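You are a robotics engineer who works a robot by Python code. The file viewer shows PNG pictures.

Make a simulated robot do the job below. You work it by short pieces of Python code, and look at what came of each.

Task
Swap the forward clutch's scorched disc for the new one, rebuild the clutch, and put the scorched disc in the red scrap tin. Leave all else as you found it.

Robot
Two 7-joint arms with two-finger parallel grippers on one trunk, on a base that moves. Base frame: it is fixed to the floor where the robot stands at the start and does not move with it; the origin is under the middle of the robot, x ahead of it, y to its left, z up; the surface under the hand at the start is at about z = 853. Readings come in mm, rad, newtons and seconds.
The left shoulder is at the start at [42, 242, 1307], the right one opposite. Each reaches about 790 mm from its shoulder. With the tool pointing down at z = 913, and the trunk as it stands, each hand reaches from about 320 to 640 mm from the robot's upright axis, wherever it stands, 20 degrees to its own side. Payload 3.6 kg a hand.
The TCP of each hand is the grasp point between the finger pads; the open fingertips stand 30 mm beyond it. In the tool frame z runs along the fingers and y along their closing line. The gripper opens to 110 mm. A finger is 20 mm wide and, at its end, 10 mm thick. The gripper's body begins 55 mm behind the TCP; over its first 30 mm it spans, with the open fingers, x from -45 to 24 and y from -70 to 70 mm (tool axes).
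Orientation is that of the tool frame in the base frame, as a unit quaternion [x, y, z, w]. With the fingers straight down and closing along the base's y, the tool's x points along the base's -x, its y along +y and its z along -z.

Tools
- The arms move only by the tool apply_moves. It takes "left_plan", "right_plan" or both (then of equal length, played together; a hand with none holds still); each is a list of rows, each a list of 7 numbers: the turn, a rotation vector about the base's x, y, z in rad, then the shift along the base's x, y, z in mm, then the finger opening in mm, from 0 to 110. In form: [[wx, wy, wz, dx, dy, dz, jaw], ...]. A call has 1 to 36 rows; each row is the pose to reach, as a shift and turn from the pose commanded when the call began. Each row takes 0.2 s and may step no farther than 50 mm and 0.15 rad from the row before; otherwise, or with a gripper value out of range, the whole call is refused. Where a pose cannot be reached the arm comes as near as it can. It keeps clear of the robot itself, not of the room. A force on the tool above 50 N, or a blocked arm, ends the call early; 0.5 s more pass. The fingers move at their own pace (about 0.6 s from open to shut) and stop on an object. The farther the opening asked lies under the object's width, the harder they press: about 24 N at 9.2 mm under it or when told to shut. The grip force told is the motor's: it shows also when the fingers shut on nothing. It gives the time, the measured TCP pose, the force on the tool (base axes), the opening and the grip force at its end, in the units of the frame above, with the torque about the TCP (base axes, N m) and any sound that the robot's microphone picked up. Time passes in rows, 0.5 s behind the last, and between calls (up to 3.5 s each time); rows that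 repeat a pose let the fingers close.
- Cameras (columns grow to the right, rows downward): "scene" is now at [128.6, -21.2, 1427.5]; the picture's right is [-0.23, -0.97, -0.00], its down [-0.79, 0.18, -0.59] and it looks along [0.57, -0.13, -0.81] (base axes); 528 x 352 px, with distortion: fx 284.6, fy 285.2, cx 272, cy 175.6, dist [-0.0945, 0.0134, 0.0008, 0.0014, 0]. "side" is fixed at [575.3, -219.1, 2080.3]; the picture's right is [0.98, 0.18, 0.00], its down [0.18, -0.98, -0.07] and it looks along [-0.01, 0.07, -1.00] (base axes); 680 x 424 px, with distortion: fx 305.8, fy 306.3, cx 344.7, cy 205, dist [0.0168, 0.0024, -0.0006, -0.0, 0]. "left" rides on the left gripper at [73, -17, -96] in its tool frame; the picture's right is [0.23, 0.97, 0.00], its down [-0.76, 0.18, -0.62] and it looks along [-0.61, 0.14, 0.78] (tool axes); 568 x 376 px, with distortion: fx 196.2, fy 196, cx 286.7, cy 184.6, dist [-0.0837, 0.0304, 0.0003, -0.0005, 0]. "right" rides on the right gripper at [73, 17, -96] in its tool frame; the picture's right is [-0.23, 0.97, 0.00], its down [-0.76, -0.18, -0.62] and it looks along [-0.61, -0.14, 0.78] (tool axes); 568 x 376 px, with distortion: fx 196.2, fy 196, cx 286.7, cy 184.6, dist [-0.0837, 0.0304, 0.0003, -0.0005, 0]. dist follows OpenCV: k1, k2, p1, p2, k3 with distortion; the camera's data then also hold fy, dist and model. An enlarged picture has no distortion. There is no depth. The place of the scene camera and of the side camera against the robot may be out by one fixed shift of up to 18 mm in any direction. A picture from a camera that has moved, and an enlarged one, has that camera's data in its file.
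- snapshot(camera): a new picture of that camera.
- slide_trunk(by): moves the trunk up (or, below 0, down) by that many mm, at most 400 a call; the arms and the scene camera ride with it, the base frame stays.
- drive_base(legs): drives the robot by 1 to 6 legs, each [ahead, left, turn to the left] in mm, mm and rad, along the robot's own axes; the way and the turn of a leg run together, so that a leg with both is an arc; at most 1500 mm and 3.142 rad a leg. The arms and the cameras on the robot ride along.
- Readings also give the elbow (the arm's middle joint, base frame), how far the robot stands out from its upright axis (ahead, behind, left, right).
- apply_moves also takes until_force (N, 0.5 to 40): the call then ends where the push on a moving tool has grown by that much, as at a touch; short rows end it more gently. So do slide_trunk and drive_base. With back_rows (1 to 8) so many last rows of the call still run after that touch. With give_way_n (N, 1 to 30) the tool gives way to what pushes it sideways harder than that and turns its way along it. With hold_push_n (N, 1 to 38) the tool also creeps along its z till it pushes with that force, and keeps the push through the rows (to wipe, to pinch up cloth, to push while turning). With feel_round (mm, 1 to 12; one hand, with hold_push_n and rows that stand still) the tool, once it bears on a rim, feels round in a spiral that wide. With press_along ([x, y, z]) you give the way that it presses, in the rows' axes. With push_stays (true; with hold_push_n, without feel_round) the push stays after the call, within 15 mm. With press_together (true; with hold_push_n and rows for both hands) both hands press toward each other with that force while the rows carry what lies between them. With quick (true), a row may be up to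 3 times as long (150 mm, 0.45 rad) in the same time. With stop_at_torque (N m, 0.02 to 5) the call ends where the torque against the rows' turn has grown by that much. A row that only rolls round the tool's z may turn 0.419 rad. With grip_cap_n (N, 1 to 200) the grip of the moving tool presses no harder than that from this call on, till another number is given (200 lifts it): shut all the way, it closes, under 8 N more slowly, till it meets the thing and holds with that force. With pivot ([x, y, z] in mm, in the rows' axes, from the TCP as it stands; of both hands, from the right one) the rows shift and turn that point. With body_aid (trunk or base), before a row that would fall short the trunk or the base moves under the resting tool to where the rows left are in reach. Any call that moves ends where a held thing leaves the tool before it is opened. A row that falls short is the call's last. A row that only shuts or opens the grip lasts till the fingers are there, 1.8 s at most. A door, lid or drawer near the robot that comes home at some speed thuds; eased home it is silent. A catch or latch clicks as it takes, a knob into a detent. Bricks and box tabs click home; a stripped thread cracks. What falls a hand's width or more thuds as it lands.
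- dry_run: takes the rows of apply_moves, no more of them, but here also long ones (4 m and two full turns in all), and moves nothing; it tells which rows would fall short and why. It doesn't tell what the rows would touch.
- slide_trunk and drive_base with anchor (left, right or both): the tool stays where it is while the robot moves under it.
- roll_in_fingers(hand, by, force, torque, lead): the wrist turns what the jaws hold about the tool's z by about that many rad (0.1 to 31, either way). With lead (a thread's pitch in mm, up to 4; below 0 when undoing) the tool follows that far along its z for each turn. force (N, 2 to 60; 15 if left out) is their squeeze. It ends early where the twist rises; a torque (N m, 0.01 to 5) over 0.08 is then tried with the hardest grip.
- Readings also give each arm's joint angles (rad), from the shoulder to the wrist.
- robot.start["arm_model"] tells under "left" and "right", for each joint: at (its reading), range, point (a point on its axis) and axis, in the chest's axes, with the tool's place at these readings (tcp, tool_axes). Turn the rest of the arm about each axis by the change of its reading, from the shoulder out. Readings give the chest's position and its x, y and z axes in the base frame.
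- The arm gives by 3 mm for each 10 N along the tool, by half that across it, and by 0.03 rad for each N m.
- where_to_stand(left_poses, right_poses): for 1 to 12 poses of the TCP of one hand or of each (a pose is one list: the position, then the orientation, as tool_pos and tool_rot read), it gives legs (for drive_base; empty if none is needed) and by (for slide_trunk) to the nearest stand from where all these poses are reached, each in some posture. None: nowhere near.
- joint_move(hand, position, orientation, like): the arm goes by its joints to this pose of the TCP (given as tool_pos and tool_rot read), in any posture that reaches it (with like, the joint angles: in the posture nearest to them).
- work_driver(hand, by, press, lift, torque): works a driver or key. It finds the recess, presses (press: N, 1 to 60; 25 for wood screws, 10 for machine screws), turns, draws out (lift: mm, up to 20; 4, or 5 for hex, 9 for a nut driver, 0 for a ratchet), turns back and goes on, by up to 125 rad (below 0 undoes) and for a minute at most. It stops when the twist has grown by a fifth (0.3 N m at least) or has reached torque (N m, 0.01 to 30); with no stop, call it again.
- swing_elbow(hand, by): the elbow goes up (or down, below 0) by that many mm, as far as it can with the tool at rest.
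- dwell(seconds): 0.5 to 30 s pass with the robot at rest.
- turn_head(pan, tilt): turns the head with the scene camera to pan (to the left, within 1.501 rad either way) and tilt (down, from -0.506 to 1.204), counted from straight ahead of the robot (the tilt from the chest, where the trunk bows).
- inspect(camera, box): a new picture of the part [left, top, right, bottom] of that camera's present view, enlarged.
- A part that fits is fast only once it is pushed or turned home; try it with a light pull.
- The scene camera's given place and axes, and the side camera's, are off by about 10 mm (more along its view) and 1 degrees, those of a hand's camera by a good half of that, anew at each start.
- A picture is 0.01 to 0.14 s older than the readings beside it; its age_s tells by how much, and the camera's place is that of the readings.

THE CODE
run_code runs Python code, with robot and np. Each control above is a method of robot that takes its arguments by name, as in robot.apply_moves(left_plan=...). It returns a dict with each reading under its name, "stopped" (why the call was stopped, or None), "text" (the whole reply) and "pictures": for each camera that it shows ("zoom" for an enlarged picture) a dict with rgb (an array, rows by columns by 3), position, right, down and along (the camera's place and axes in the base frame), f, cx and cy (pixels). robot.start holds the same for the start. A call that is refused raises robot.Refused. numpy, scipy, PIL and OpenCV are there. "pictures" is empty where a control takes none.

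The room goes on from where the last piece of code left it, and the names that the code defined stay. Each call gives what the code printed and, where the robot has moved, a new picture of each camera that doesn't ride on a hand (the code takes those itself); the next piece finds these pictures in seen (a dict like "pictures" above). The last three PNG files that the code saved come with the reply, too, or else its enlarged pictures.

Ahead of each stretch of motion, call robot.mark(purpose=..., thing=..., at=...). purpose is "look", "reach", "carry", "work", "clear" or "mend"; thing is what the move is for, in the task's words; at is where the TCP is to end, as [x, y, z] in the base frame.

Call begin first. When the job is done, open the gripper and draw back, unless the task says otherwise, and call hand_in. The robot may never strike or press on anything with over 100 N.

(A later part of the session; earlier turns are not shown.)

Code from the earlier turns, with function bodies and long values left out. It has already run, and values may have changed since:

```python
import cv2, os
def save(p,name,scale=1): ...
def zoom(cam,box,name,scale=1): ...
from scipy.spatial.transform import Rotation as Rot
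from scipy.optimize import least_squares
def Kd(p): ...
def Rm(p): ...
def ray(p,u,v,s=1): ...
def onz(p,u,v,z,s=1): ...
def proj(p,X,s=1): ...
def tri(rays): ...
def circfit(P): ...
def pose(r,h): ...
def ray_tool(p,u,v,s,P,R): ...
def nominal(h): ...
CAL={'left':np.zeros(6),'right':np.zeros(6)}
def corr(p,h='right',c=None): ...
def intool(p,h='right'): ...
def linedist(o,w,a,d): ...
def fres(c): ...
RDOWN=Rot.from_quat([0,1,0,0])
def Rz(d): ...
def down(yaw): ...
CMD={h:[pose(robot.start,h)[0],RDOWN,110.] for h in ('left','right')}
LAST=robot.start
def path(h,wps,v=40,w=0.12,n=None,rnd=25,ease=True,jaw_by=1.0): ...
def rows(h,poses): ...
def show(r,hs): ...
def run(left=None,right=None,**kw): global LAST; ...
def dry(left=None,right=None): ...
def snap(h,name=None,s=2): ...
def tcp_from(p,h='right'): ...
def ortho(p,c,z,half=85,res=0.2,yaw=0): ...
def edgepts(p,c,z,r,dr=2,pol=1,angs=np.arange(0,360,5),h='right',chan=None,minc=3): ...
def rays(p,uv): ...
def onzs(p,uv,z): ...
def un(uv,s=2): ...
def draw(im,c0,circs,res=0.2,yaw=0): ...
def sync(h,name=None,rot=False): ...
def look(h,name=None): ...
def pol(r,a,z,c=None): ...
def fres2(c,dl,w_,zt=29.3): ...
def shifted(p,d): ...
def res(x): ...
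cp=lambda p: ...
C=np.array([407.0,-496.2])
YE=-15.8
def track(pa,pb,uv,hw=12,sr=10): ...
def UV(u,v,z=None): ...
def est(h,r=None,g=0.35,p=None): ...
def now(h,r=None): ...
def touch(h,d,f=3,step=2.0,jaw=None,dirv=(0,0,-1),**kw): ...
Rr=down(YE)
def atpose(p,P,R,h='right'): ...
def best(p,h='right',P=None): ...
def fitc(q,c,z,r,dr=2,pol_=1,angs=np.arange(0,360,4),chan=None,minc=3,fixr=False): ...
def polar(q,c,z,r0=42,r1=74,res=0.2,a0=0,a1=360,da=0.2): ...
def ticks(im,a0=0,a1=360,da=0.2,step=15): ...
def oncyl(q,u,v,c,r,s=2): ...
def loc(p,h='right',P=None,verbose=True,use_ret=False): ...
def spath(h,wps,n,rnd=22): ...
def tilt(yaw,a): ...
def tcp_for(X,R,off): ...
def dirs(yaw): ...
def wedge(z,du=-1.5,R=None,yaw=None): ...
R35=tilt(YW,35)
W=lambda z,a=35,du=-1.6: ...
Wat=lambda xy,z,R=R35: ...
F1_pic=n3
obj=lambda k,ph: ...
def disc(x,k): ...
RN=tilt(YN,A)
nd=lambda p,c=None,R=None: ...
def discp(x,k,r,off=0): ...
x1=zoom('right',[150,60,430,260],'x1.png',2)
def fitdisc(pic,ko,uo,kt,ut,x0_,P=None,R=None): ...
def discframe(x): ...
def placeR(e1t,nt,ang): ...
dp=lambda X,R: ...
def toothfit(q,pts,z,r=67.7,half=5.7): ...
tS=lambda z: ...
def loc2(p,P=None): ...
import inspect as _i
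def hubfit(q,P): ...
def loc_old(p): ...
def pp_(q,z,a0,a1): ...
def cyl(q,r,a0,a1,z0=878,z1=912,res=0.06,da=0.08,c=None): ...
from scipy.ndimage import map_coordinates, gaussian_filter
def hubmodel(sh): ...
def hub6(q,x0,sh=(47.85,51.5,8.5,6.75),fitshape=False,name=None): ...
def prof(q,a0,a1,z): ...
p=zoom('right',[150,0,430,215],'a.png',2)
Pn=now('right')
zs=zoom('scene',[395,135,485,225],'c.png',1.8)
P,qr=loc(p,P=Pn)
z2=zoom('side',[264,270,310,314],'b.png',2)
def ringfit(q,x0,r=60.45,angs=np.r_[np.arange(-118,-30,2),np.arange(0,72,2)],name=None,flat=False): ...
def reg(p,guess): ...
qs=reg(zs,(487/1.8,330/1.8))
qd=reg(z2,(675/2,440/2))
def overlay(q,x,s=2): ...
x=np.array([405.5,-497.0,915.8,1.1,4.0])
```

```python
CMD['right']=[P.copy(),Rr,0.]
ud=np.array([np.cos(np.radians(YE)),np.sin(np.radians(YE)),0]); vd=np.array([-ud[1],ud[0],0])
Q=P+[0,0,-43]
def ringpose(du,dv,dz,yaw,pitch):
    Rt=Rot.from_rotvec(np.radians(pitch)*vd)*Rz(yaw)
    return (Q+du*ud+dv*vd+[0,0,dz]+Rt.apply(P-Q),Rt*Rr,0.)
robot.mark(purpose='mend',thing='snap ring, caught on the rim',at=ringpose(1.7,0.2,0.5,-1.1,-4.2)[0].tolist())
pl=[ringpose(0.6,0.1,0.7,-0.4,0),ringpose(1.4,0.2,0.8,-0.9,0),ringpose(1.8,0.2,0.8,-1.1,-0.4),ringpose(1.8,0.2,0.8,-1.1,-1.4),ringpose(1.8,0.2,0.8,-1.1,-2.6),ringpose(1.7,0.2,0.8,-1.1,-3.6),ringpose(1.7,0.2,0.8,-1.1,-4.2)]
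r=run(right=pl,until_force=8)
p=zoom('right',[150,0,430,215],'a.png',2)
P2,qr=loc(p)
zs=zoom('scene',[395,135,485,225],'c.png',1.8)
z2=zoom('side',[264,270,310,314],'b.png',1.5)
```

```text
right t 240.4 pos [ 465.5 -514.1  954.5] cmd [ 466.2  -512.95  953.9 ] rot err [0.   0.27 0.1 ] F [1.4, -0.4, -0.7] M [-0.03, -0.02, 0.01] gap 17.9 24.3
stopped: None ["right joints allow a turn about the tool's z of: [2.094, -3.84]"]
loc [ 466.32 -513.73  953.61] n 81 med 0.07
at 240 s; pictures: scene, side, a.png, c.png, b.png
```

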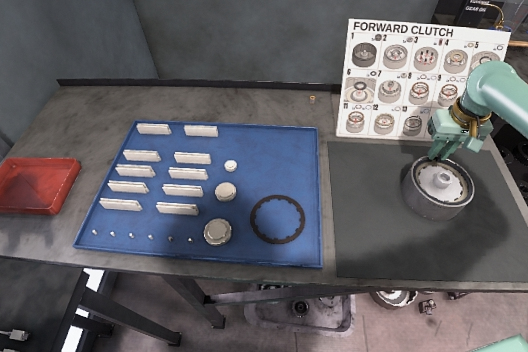

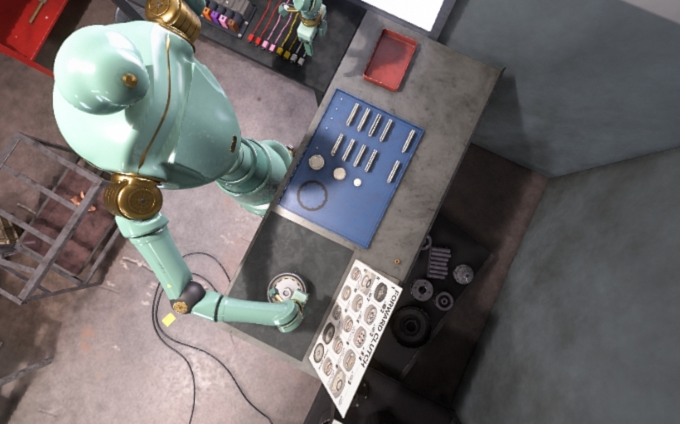

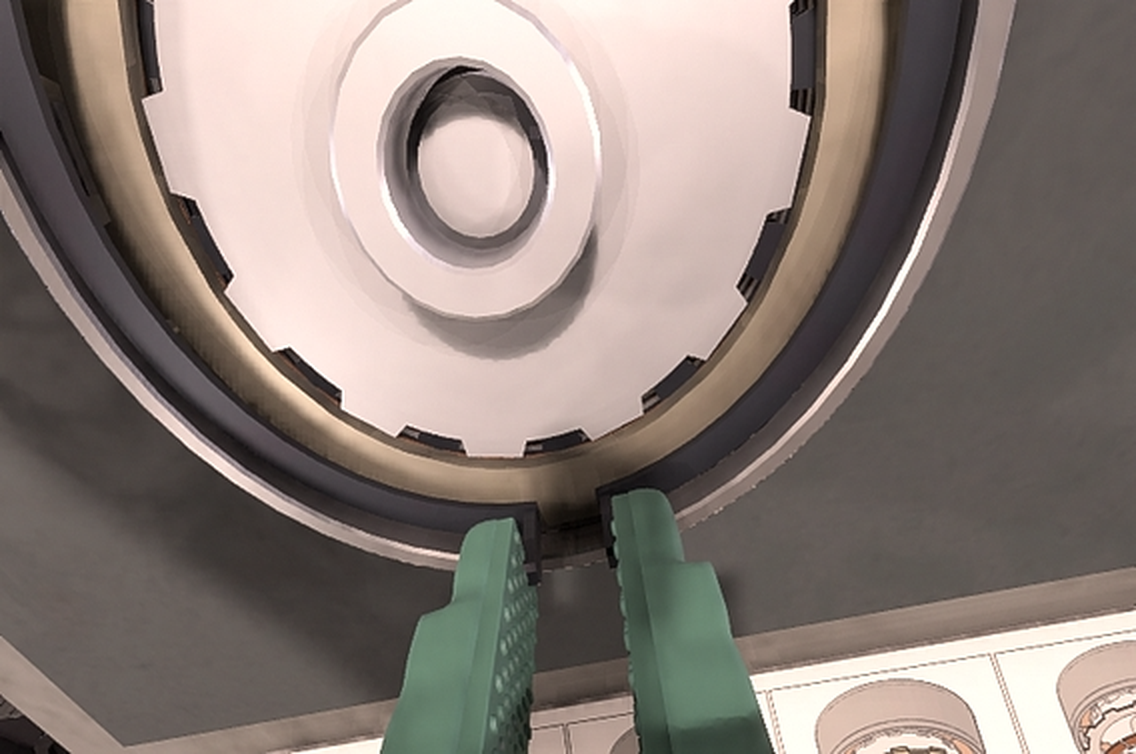

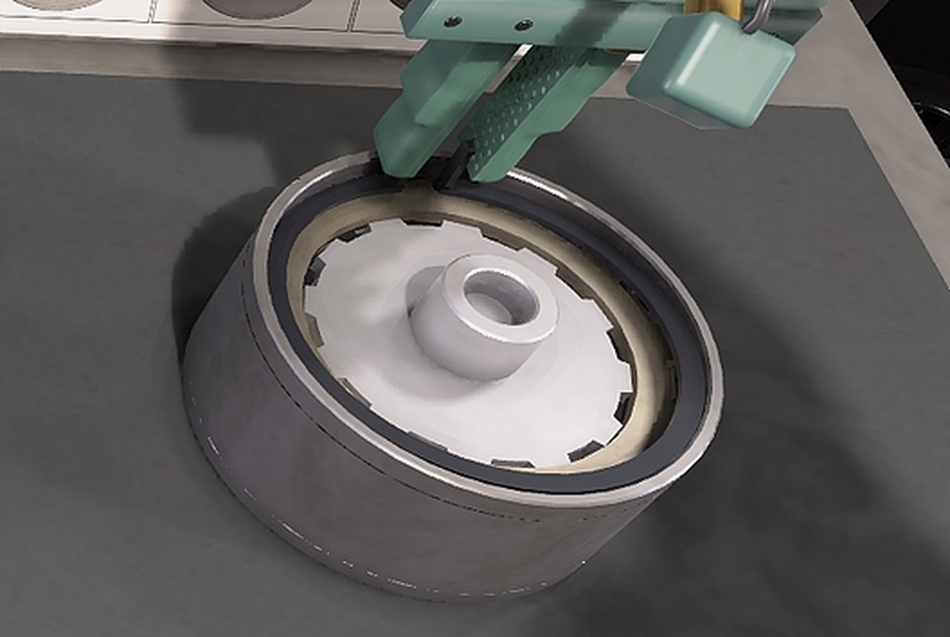

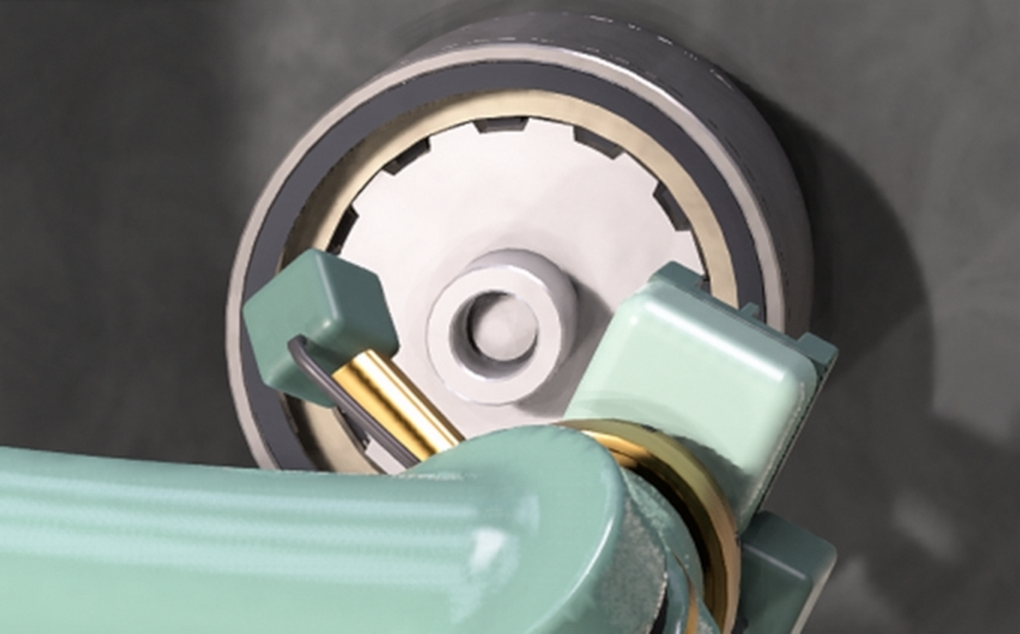

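```python
def reg2(p,boss):
    X=onzs(p,np.array([boss],float),928.3)[0]; q=shifted(p,np.r_[np.array([406.7,-496.4])-X[:2],0])
    for dr in (2.5,1.5,0.8):
        uv=edgepts(q,C,918.3,72.3,dr,-1,np.arange(0,360,2),h=None,minc=8)
        s=least_squares(lambda d:np.r_[np.linalg.norm(onzs(shifted(q,d),uv,918.3)[:,:2]-C,axis=1)-72.4,d*0.002],np.zeros(3),loss='cauchy',f_scale=0.15); q=shifted(q,s.x)
    print('reg',len(uv),np.median(np.abs(s.fun))); return q
qs=reg2(zs,(500/1.8,298/1.8))
x=np.array([406.8,-496.3,913,0.3,1.2])
save(overlay(qs,x),'a.png'); save(overlay(qr,x),'c.png')
```

```text
reg 165 0.2382874457697568
at 240 s; pictures: a.png, c.png
```

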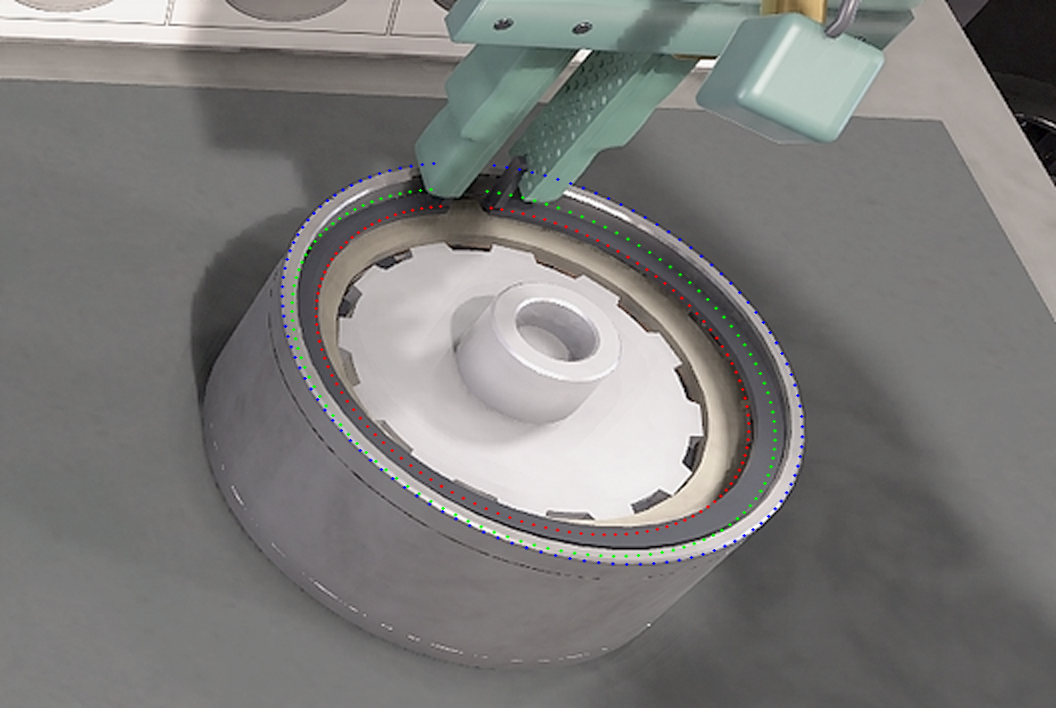

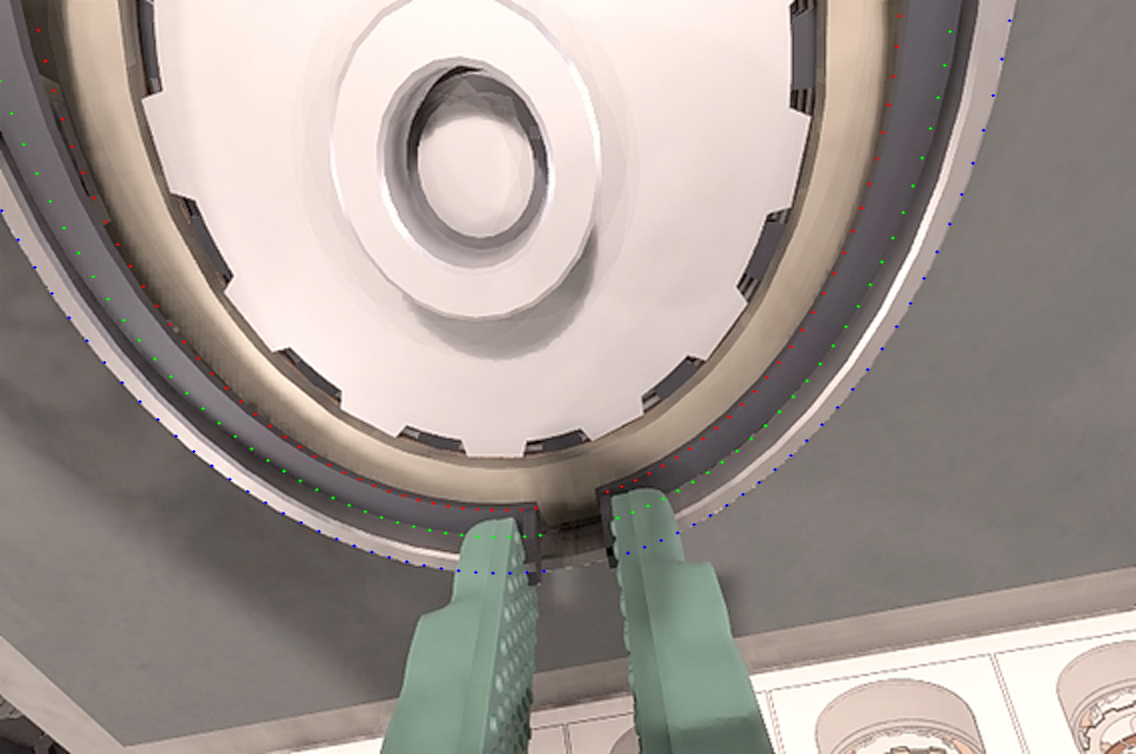

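```python
robot.mark(purpose='work',thing='snap ring',at=ringpose(2.2,0.3,-2,-1.2,-7)[0].tolist())
pl=[ringpose(2.1,0.3,0.8,-1.2,-4.8),ringpose(2.2,0.3,0.7,-1.2,-5.8),ringpose(2.2,0.3,0.3,-1.2,-6.7),ringpose(2.2,0.3,-0.7,-1.2,-7.2),ringpose(2.2,0.3,-2,-1.2,-7.3),ringpose(2.2,0.3,-3.3,-1.2,-7.3),ringpose(2.2,0.3,-4.6,-1.2,-7.3),ringpose(2.2,0.3,-6,-1.2,-7.3)]
r=run(right=pl,until_force=14)
print([k for k in r.keys() if 'sound' in k.lower() or 'heard' in k.lower()], r['text'][-250:])
p=zoom('right',[150,0,430,215],'a.png',2)
P2,qr=loc(p)
zs=zoom('scene',[395,135,485,225],'c.png',1.8)
qs=reg2(zs,(500/1.8,298/1.8))
save(overlay(qs,np.array([406.9,-496.2,910,0,0])),'c.png')
```

```text
right t 242.4 pos [ 464.6 -512.4  952.8] cmd [ 464.49 -512.36  946.87] rot err [-0.05 -0.21  0.4 ] F [0.7, -0.8, 10.0] M [0.0, -0.08, 0.0] gap 17.9 23.4
stopped: None ["right joints allow a turn about the tool's z of: [2.094, -3.84]", 'heard: snap']
['heard'] obot x, y, heading: [0.5, 0.9, -0.002]
stands out: [504.0, 274.0, 612.0, 580.0]
chest position: [20.0, 1.2, 1309.9]
chest axes: [[0.9983, -0.0001, -0.0591], [0.0001, 1.0, -0.0007], [0.0591, 0.0007, 0.9983]]
head pan, tilt: [-0.229, 0.944]
heard: snap
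loc [ 465.06 -513.28  952.94] n 82 med 0.08
reg 162 0.26320028220366964
at 242 s; pictures: scene, side, a.png, c.png
```

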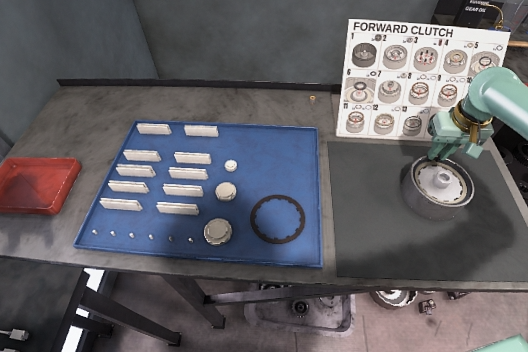

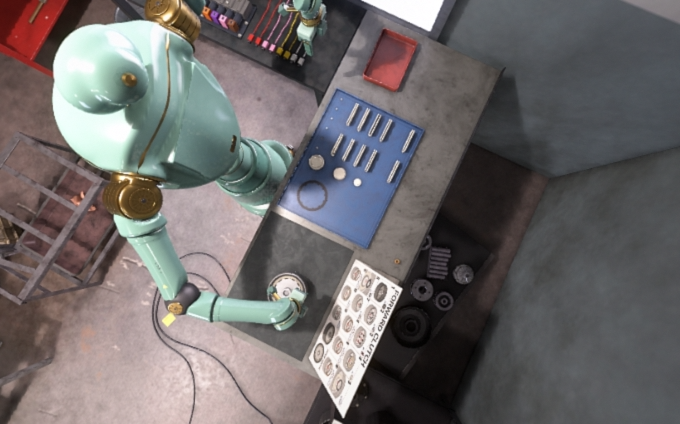

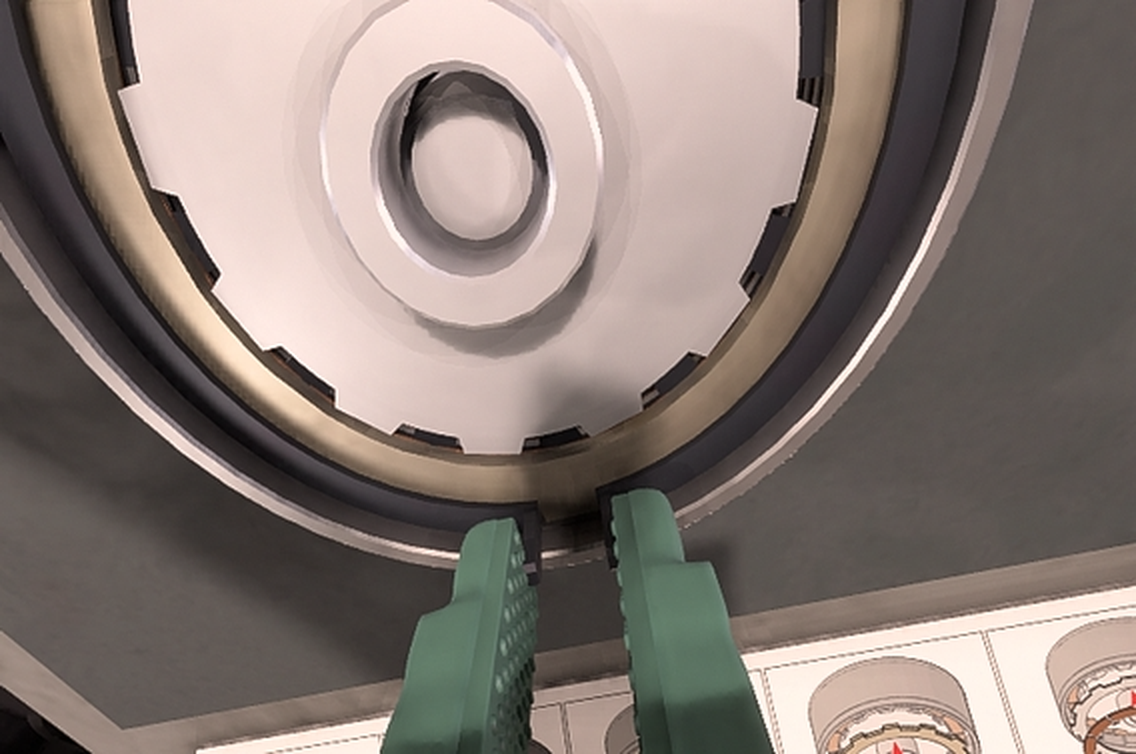

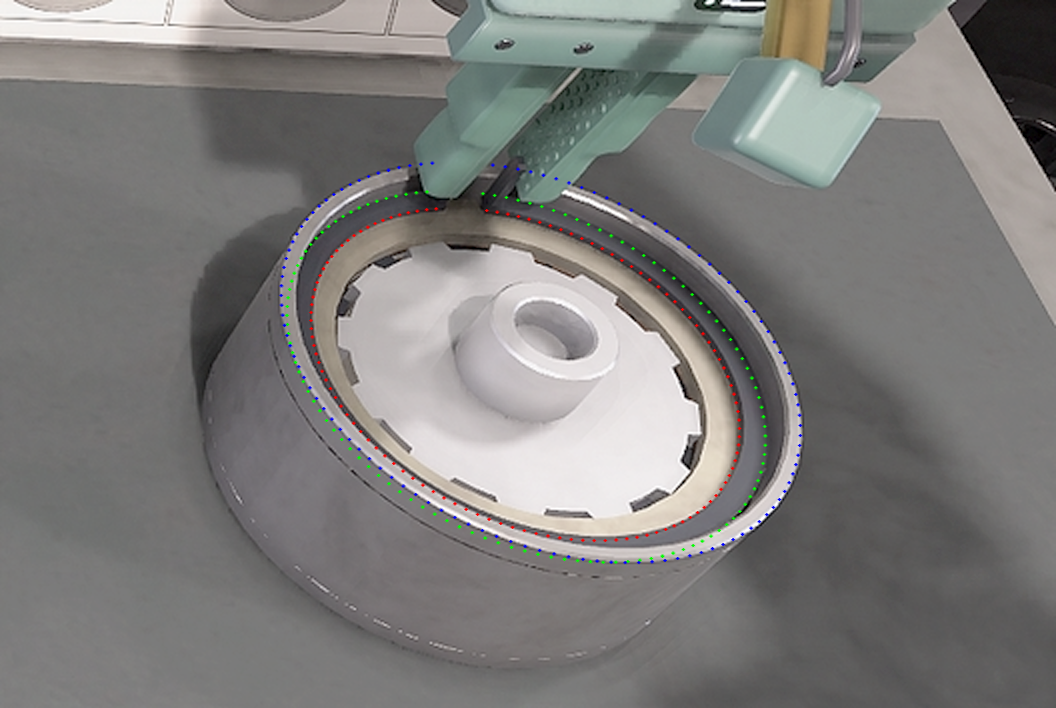

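```python
pl=[ringpose(2.2,0.2,dz,-1.2,-7.3) for dz in (-3,-0.5,1.0,1.4,1.4,1.4)]
r=run(right=pl)
print(r.get('right_mean force'), r.get('heard'))
p=zoom('right',[150,0,430,215],'a.png',1.5)
P3,qr=loc(p)
```

```text
right t 243.7 pos [ 464.7 -512.5  952.9] cmd [ 464.46 -512.46  954.27] rot err [0.   0.14 0.41] F [1.1, -0.3, -4.2] M [-0.03, -0.11, 0.03] gap 17.9 24.6
stopped: None ["right joints allow a turn about the tool's z of: [2.094, -3.84]"]
[1.75, -0.48, -4.13] None
loc [ 465.12 -513.26  953.08] n 83 med 0.08
at 244 s; pictures: scene, side, a.png
```

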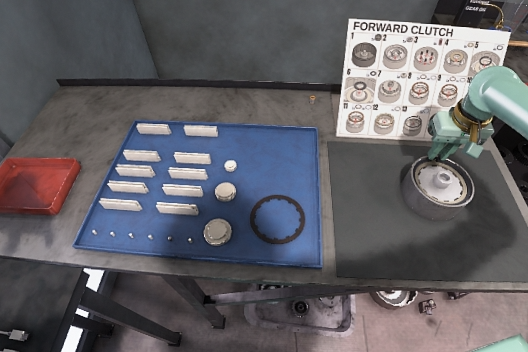

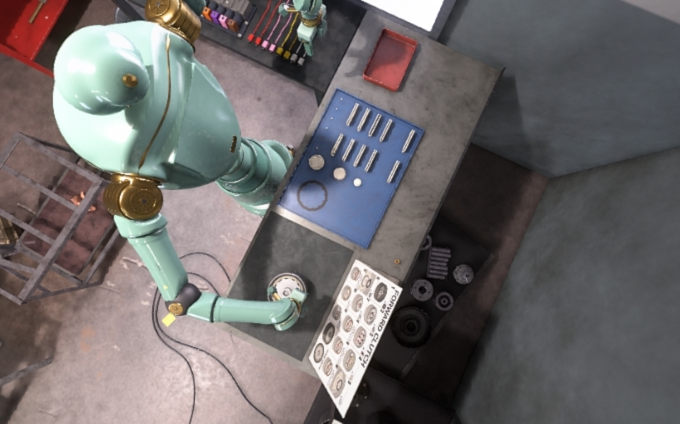

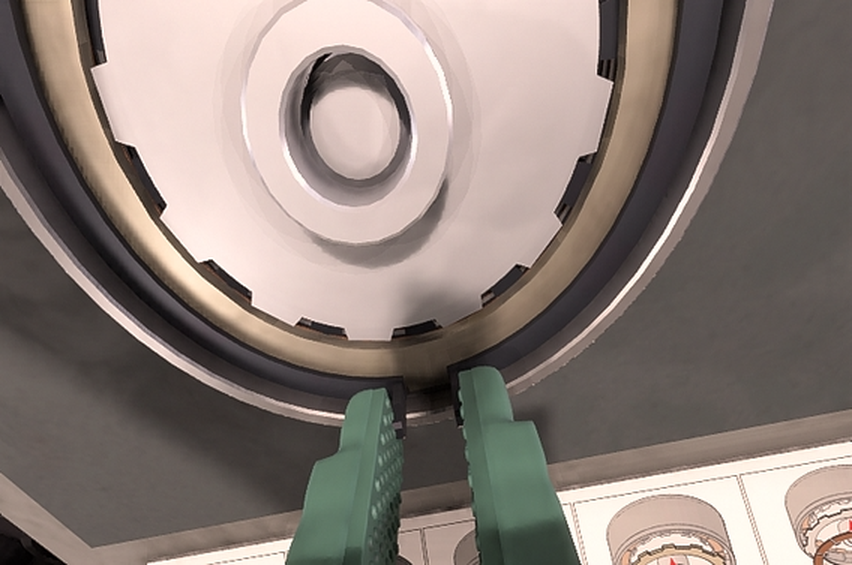

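```python
zt=zoom('side',[352,20,428,100],'a.png',2)
zt2=zoom('scene',[0,140,100,230],'b.png',1.8)
zd=zoom('scene',[240,185,315,255],'c.png',1.5)
print(CAL)
```

```text
{'left': array([0., 0., 0., 0., 0., 0.]), 'right': array([-3.25,  0.22, 11.53, -0.01, -0.  , -0.  ])}
at 244 s; pictures: a.png, b.png, c.png
```

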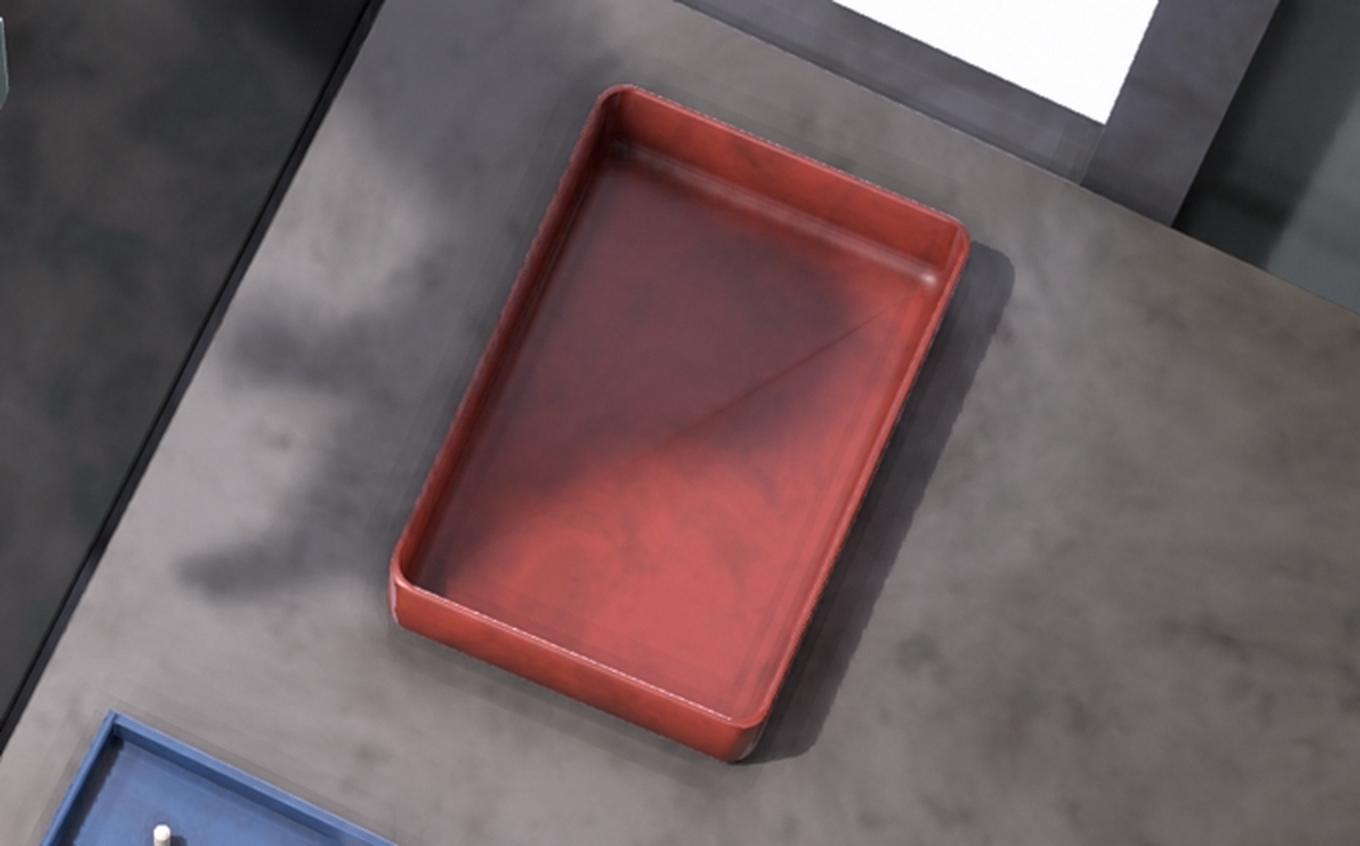

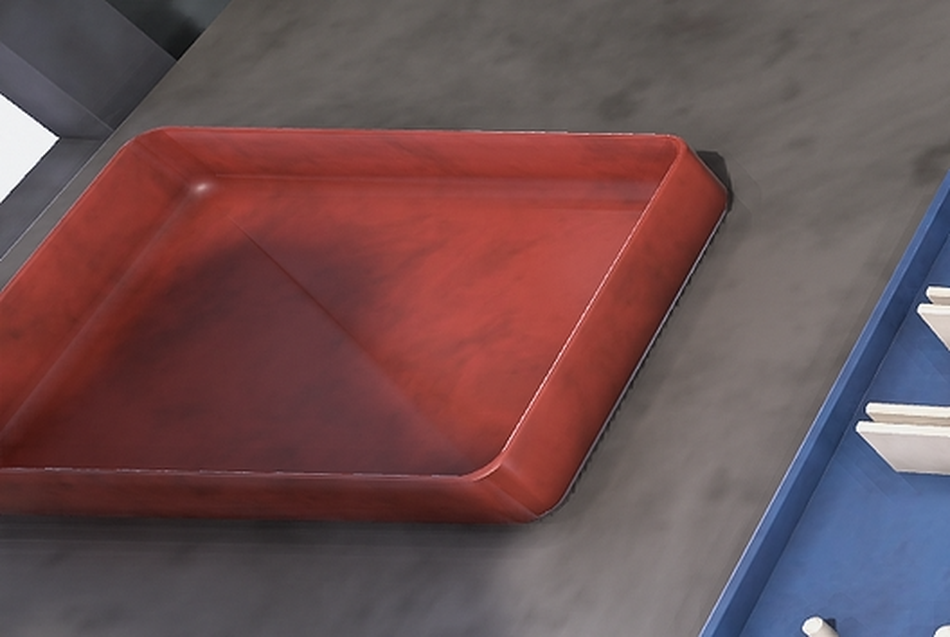

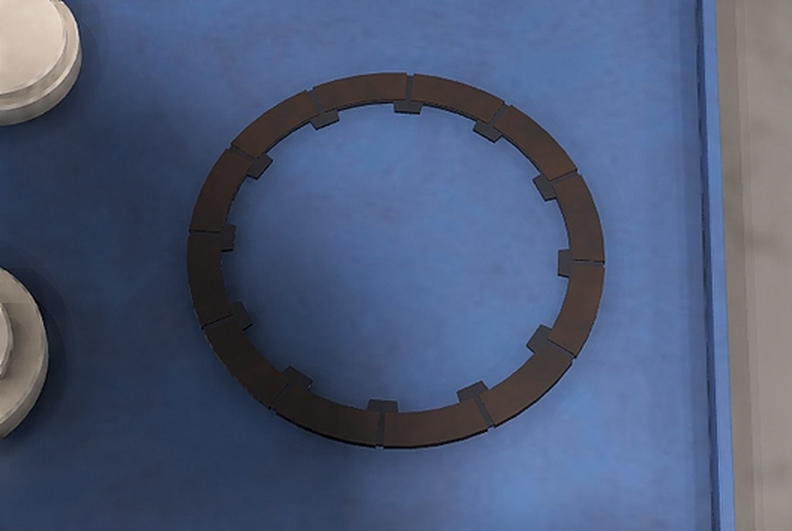

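```python
# tin rim corners (side view), sharp-corner estimates
rim=np.array([(608,78),(976,222),(755,735),(386,582)])/2
base=np.array([(388,622),(745,768)])/2
print('base',onzs(zt,base,852))
for z in (885,890,895): print(z,np.round(onzs(zt,rim,z)[:,:2],0).tolist())
rim2=np.array([(148,124),(686,134),(490,478)])/1.8
for z in (885,890,895): print('scene',z,np.round(onzs(zt2,rim2,z)[:,:2],0).tolist())
# disc from its slots in the scene picture
sl=np.array([(410,75),(508,103),(579,173),(604,263),(574,358),(490,429),(380,447),(272,410),(203,328),(190,231),(231,148),(311,89)])/1.5
X=onzs(zd,sl,855.3); c_,r_,e_=circfit(X); a=np.degrees(np.arctan2(X[:,1]-c_[1],X[:,0]-c_[0])); print(c_,r_,e_,np.round(a,1))
for yaw in (-17,-47,13):
  for pos in ([425.6,-115.3,883],[640,490,885],[630,450,885],[640,490,950]):
    t=robot.dry_run(left_plan=rows('left',[(np.array(pos,float),down(yaw),70.)]))['text']; print(yaw,pos,t[:200])
```

```text
base [[541.07 394.65 852.  ]
 [686.57 361.6  852.  ]]
885 [[588.0, 604.0], [735.0, 572.0], [685.0, 359.0], [539.0, 393.0]]
890 [[588.0, 601.0], [734.0, 569.0], [685.0, 357.0], [539.0, 391.0]]
895 [[588.0, 597.0], [734.0, 566.0], [684.0, 354.0], [539.0, 388.0]]
scene 885 [[735.0, 579.0], [683.0, 375.0], [537.0, 411.0]]
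scene 890 [[729.0, 573.0], [677.0, 372.0], [533.0, 408.0]]
scene 895 [[724.0, 568.0], [672.0, 368.0], [529.0, 404.0]]
[ 414.61 -100.5 ] 61.899982567490504 0.4738625475080198 [ -17.8  -47.8  -78.  -107.  -137.3 -168.4  162.   131.5  100.9   71.    42.1   11.8]
-17 [425.6, -115.3, 883] every row is in reach
-17 [640, 490, 885] left hand would fall short: row 1 (row 1: the arm is stretched; short by 89.0 mm and 0.0 rad; the last pose is in reach with the trunk moved by -300.0 mm; with body_aid the robot looks for a place fro
-17 [630, 450, 885] left hand would fall short: row 1 (row 1: the arm is stretched; short by 67.0 mm and 0.0 rad; the last pose is in reach with the trunk moved by -250.0 mm; with body_aid the robot looks for a place fro
-17 [640, 490, 950] left hand would fall short: row 1 (row 1: the arm is stretched; short by 68.0 mm and 0.0 rad; the last pose is in reach with the trunk moved by -200.0 mm; with body_aid the robot looks for a place fro
-47 [425.6, -115.3, 883] every row is in reach
-47 [640, 490, 885] left hand would fall short: row 1 (row 1: the arm is stretched; short by 89.0 mm and 0.14 rad; the last pose is in reach with the trunk moved by -300.0 mm; with body_aid the robot looks for a place fr
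-47 [630, 450, 885] left hand would fall short: row 1 (row 1: the arm is stretched; short by 67.0 mm and 0.122 rad; the last pose is in reach with the trunk moved by -250.0 mm; with body_aid the robot looks for a place f
-47 [640, 490, 950] left hand would fall short: row 1 (row 1: the arm is stretched; short by 68.0 mm and 0.122 rad; the last pose is in reach with the trunk moved by -200.0 mm; with body_aid the robot looks for a place f
13 [425.6, -115.3, 883] every row is in reach
13 [640, 490, 885] left hand would fall short: row 1 (row 1: the arm is stretched; short by 89.0 mm and 0.122 rad; the last pose is in reach with the trunk moved by -300.0 mm; with body_aid the robot looks for a place f
13 [630, 450, 885] left hand would fall short: row 1 (row 1: the arm is stretched; short by 67.0 mm and 0.087 rad; the last pose is in reach with the trunk moved by -250.0 mm; with body_aid the robot looks for a place f
13 [640, 490, 950] left hand would fall short: row 1 (row 1: the arm is stretched; short by 67.0 mm and 0.105 rad; the last pose is in reach with the trunk moved by -200.0 mm; with body_aid the robot looks for a place f
at 244 s; pictures: scene, side
```

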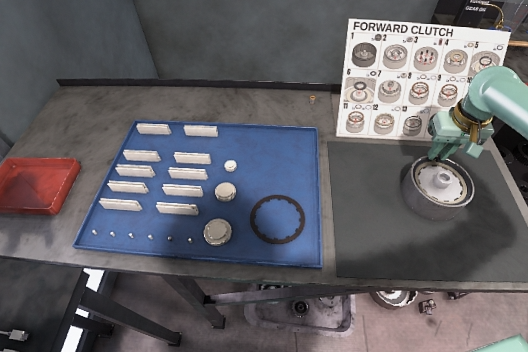

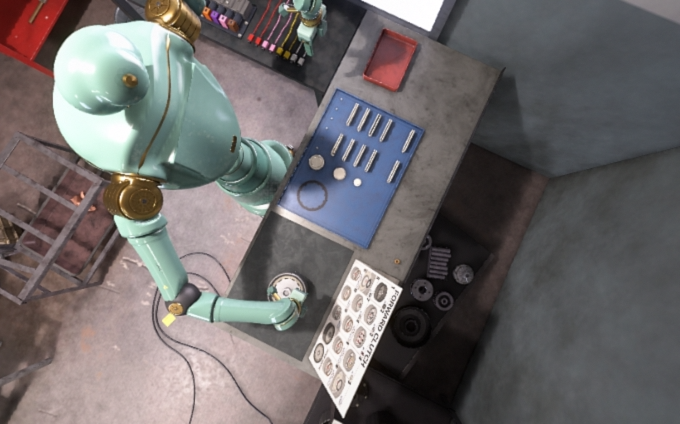

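```python
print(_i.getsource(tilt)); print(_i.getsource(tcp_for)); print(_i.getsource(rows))
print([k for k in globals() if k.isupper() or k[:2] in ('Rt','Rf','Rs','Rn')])
for yaw in (13,28):
  for a in (15,20,25,30):
    for sg in (1,-1):
        R=tilt(yaw,sg*a); zt_=R.apply([0,0,1.])
        if zt_[0]<0: continue
        for c in ([630,452],[637,480]):
            pos=np.r_[c,856]-30*zt_
            t=robot.dry_run(left_plan=rows('left',[(pos,R,70.),(pos+[0,0,55],R,70.)]))['text']; print(yaw,sg*a,c,t[:130])
print(robot.where_to_stand(left_poses=[[637,480,885,*down(-17).as_quat()],[425.6,-115.3,883,*down(-17).as_quat()]])['text'])
```

```text
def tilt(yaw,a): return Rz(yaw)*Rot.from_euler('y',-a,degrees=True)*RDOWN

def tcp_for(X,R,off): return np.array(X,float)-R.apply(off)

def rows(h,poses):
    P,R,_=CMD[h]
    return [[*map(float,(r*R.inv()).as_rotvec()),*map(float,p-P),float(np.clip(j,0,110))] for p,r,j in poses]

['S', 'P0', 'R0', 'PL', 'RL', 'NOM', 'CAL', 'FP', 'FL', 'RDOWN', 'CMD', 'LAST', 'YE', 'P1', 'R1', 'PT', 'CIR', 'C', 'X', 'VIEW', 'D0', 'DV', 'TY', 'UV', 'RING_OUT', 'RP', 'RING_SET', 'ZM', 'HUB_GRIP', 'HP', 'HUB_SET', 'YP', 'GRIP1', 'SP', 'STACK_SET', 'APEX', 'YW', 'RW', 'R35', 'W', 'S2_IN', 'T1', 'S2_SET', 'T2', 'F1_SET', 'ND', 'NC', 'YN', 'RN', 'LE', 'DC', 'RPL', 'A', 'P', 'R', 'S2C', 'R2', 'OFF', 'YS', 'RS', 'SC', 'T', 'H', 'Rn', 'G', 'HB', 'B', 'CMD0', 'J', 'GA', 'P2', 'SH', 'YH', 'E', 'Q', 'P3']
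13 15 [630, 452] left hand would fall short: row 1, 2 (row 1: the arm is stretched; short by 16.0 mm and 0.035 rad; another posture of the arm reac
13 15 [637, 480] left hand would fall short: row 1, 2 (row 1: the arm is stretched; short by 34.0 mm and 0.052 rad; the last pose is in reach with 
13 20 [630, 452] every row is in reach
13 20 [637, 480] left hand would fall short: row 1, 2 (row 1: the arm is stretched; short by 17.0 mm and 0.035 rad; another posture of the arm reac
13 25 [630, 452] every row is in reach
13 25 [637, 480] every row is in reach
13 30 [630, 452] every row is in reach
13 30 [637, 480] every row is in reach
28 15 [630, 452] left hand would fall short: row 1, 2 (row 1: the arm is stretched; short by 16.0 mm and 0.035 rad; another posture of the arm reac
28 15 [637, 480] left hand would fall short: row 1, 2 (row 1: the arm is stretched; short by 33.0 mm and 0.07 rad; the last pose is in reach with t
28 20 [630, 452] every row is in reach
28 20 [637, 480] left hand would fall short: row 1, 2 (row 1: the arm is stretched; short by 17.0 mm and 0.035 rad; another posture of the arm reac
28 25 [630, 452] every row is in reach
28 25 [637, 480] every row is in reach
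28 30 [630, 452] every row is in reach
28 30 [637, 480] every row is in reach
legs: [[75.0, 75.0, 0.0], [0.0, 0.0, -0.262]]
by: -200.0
at 244 s; pictures: scene, side
```

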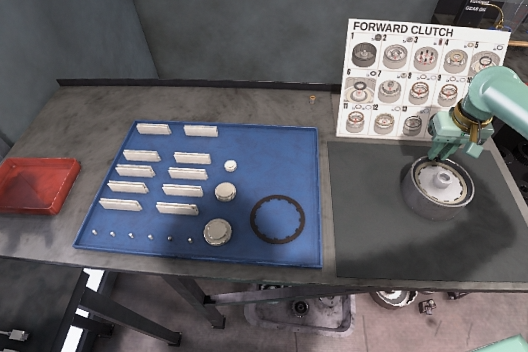

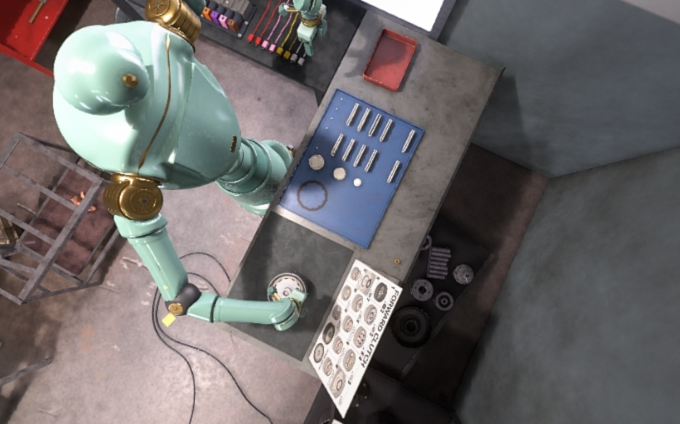

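```python
for k in ('APEX','YW','W','F1_SET','T1','T2','ND','NC','YN','LE','OFF','FP','FL','PL'):
    print(k,globals()[k])
print(np.degrees((R35*RDOWN.inv()).as_euler('ZYX')),np.degrees((RN*RDOWN.inv()).as_euler('ZYX')))
save(F1_pic,'a.png',2); save(x1,'b.png',2); pl0=snap('left','c.png')
```

```text
[ 96, 121, 102],
        ...,
        [113, 142, 121],
        [115, 145, 123],
        [114, 145, 123]]], shape=(377, 568, 3), dtype=uint8)}, (745, 226), (9.5, 17.9, 29.5)), ({'position': array([ 397.8, -474.4, 1080. ]), 'right': array([ 0.48,  0.88, -0.  ]), 'down': array([ 0.69, -0.38,  0.62]), 'along': array([ 0.54, -0.3 , -0.78]), 'f': 870.6, 'cx': 234.0, 'cy': 329.6, 'age_s': 0.03, 'rgb': array([[[214, 182, 157],
        [212, 181, 156],
        [212, 181, 156],
        ...,
        [ 99,  92,  88],
        [ 99,  90,  87],
        [ 98,  88,  86]],

       [[215, 183, 158],
        [213, 182, 157],
        [214, 183, 158],
        ...,
        [ 97,  89,  85],
        [ 98,  89,  86],
        [ 98,  89,  85]],

       [[215, 184, 159],
        [215, 184, 159],
        [215, 184, 159],
        ...,
        [ 98,  90,  86],
        [ 98,  89,  85],
        [ 97,  88,  84]],

       ...,

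       [[ 95, 120, 102],
        [ 95, 121, 101],
        [ 95, 121, 101],
        ...,
        [112, 142, 121],
        [115, 144, 123],
        [114, 144, 122]],

       [[ 96, 121, 102],
        [ 95, 120, 101],
        [ 95, 120, 101],
        ...,
        [112, 142, 121],
        [114, 144, 123],
        [114, 144, 123]],

       [[ 96, 121, 103],
        [ 95, 120, 102],
        [ 96, 121, 102],
        ...,
        [113, 142, 121],
        [115, 145, 123],
        [114, 145, 123]]], shape=(377, 568, 3), dtype=uint8)}, (238, 333), (9.5, -17.9, 29.5)), ({'position': array([ 397.8, -474.4, 1080. ]), 'right': array([ 0.48,  0.88, -0.  ]), 'down': array([ 0.69, -0.38,  0.62]), 'along': array([ 0.54, -0.3 , -0.78]), 'f': 870.6, 'cx': 234.0, 'cy': 329.6, 'age_s': 0.03, 'rgb': array([[[214, 182, 157],
        [212, 181, 156],
        [212, 181, 156],
        ...,
        [ 99,  92,  88],
        [ 99,  90,  87],
        [ 98,  88,  86]],

       [[215, 183, 158],
        [213, 182, 157],
        [214, 183, 158],
        ...,
        [ 97,  89,  85],
        [ 98,  89,  86],
        [ 98,  89,  85]],

       [[215, 184, 159],
        [215, 184, 159],
        [215, 184, 159],
        ...,
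        [ 98,  90,  86],
        [ 98,  89,  85],
        [ 97,  88,  84]],

       ...,

       [[ 95, 120, 102],
        [ 95, 121, 101],
        [ 95, 121, 101],
        ...,
        [112, 142, 121],
        [115, 144, 123],
        [114, 144, 122]],

       [[ 96, 121, 102],
        [ 95, 120, 101],
        [ 95, 120, 101],
        ...,
        [112, 142, 121],
        [114, 144, 123],
        [114, 144, 123]],

       [[ 96, 121, 103],
        [ 95, 120, 102],
        [ 96, 121, 102],
        ...,
        [113, 142, 121],
        [115, 145, 123],
        [114, 145, 123]]], shape=(377, 568, 3), dtype=uint8)}, (310, 540), (-10, -17.9, 30))]
FL [({'position': array([ 255.7, -448.5, 1172.7]), 'right': array([ 0.23,  0.97, -0.  ]), 'down': array([ 0.76, -0.18,  0.62]), 'along': array([ 0.61, -0.14, -0.78]), 'f': 579.0, 'cx': -144.3, 'cy': 234.3, 'age_s': 0.035, 'rgb': array([[[107, 102,  95],
        [107, 102,  95],
        [106, 100,  94],
        ...,
        [114, 136, 181],
        [115, 137, 182],
        [116, 138, 183]],

       [[107, 101,  96],
        [109, 101,  97],
        [108, 100,  96],
        ...,
        [114, 136, 180],
        [117, 138, 182],
        [118, 138, 183]],

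       [[105,  98,  93],
        [107,  99,  95],
        [108, 100,  96],
        ...,
        [117, 138, 181],
        [119, 140, 183],
        [118, 138, 182]],

       ...,

       [[255, 254, 244],
        [255, 253, 243],
        [255, 252, 242],
        ...,
        [124, 148, 133],
        [125, 148, 133],
        [126, 148, 134]],

       [[255, 254, 243],
        [255, 254, 243],
        [255, 252, 242],
        ...,
        [125, 149, 134],
        [127, 150, 135],
        [128, 151, 137]],

       [[255, 253, 241],
        [255, 253, 242],
        [255, 251, 242],
        ...,
        [128, 152, 137],
        [129, 152, 137],
        [128, 151, 136]]], shape=(377, 568, 3), dtype=uint8)}, (757, 640), (9.5, 55, 0)), ({'position': array([ 255.7, -448.5, 1172.7]), 'right': array([ 0.23,  0.97, -0.  ]), 'down': array([ 0.76, -0.18,  0.62]), 'along': array([ 0.61, -0.14, -0.78]), 'f': 579.0, 'cx': -144.3, 'cy': 234.3, 'age_s': 0.035, 'rgb': array([[[107, 102,  95],
        [107, 102,  95],
        [106, 100,  94],
        ...,
        [114, 136, 181],
        [115, 137, 182],
        [116, 138, 183]],

       [[107, 101,  96],
        [109, 101,  97],
        [108, 100,  96],
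        ...,
        [114, 136, 180],
        [117, 138, 182],
        [118, 138, 183]],

       [[105,  98,  93],
        [107,  99,  95],
        [108, 100,  96],
        ...,
        [117, 138, 181],
        [119, 140, 183],
        [118, 138, 182]],

       ...,

       [[255, 254, 244],
        [255, 253, 243],
        [255, 252, 242],
        ...,
        [124, 148, 133],
        [125, 148, 133],
        [126, 148, 134]],

       [[255, 254, 243],
        [255, 254, 243],
        [255, 252, 242],
        ...,
        [125, 149, 134],
        [127, 150, 135],
        [128, 151, 137]],

       [[255, 253, 241],
        [255, 253, 242],
        [255, 251, 242],
        ...,
        [128, 152, 137],
        [129, 152, 137],
        [128, 151, 136]]], shape=(377, 568, 3), dtype=uint8)}, (552, 703), (-10, 55, 0)), ({'position': array([ 255.7, -448.5, 1172.7]), 'right': array([ 0.23,  0.97, -0.  ]), 'down': array([ 0.76, -0.18,  0.62]), 'along': array([ 0.61, -0.14, -0.78]), 'f': 587.0, 'cx': 554.1, 'cy': 108.1, 'age_s': 0.035, 'rgb': array([[[ 56,  47,  46],
        [ 54,  46,  45],
        [ 54,  46,  46],
        ...,
        [212, 189, 187],
        [213, 190, 188],
        [212, 190, 187]],

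       [[ 54,  45,  44],
        [ 53,  44,  44],
        [ 54,  45,  45],
        ...,
        [210, 187, 186],
        [211, 189, 187],
        [211, 189, 187]],

       [[ 54,  45,  44],
        [ 52,  43,  44],
        [ 54,  44,  44],
        ...,
        [212, 189, 188],
        [210, 188, 187],
        [211, 190, 189]],

       ...,

       [[129, 146, 141],
        [130, 148, 141],
        [130, 148, 141],
        ...,
        [121, 139, 124],
        [120, 138, 123],
        [122, 140, 124]],

       [[130, 149, 142],
        [131, 149, 142],
        [131, 149, 142],
        ...,
        [124, 141, 127],
        [125, 143, 128],
        [125, 143, 127]],

       [[129, 148, 141],
        [130, 149, 142],
        [133, 150, 144],
        ...,
        [128, 145, 131],
        [129, 147, 132],
        [130, 150, 134]]], shape=(377, 568, 3), dtype=uint8)}, (295, 655), (9.5, -55, 0)), ({'position': array([ 255.7, -448.5, 1172.7]), 'right': array([ 0.23,  0.97, -0.  ]), 'down': array([ 0.76, -0.18,  0.62]), 'along': array([ 0.61, -0.14, -0.78]), 'f': 587.0, 'cx': 554.1, 'cy': 108.1, 'age_s': 0.035, 'rgb': array([[[ 56,  47,  46],
        [ 54,  46,  45],
        [ 54,  46,  46],
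        ...,
        [212, 189, 187],
        [213, 190, 188],
        [212, 190, 187]],

       [[ 54,  45,  44],
        [ 53,  44,  44],
        [ 54,  45,  45],
        ...,
        [210, 187, 186],
        [211, 189, 187],
        [211, 189, 187]],

       [[ 54,  45,  44],
        [ 52,  43,  44],
        [ 54,  44,  44],
        ...,
        [212, 189, 188],
        [210, 188, 187],
        [211, 190, 189]],

       ...,

       [[129, 146, 141],
        [130, 148, 141],
        [130, 148, 141],
        ...,
        [121, 139, 124],
        [120, 138, 123],
        [122, 140, 124]],

       [[130, 149, 142],
        [131, 149, 142],
        [131, 149, 142],
        ...,
        [124, 141, 127],
        [125, 143, 128],
        [125, 143, 127]],

       [[129, 148, 141],
        [130, 149, 142],
        [133, 150, 144],
        ...,
        [128, 145, 131],
        [129, 147, 132],
        [130, 150, 134]]], shape=(377, 568, 3), dtype=uint8)}, (520, 638), (-10, -55, 0))]
PL [ 285.9    0.5 1060.9]
[ -0.6 -35.    0. ] [-16.3 -60.    0. ]
at 244 s; pictures: a.png, b.png, c.png
```

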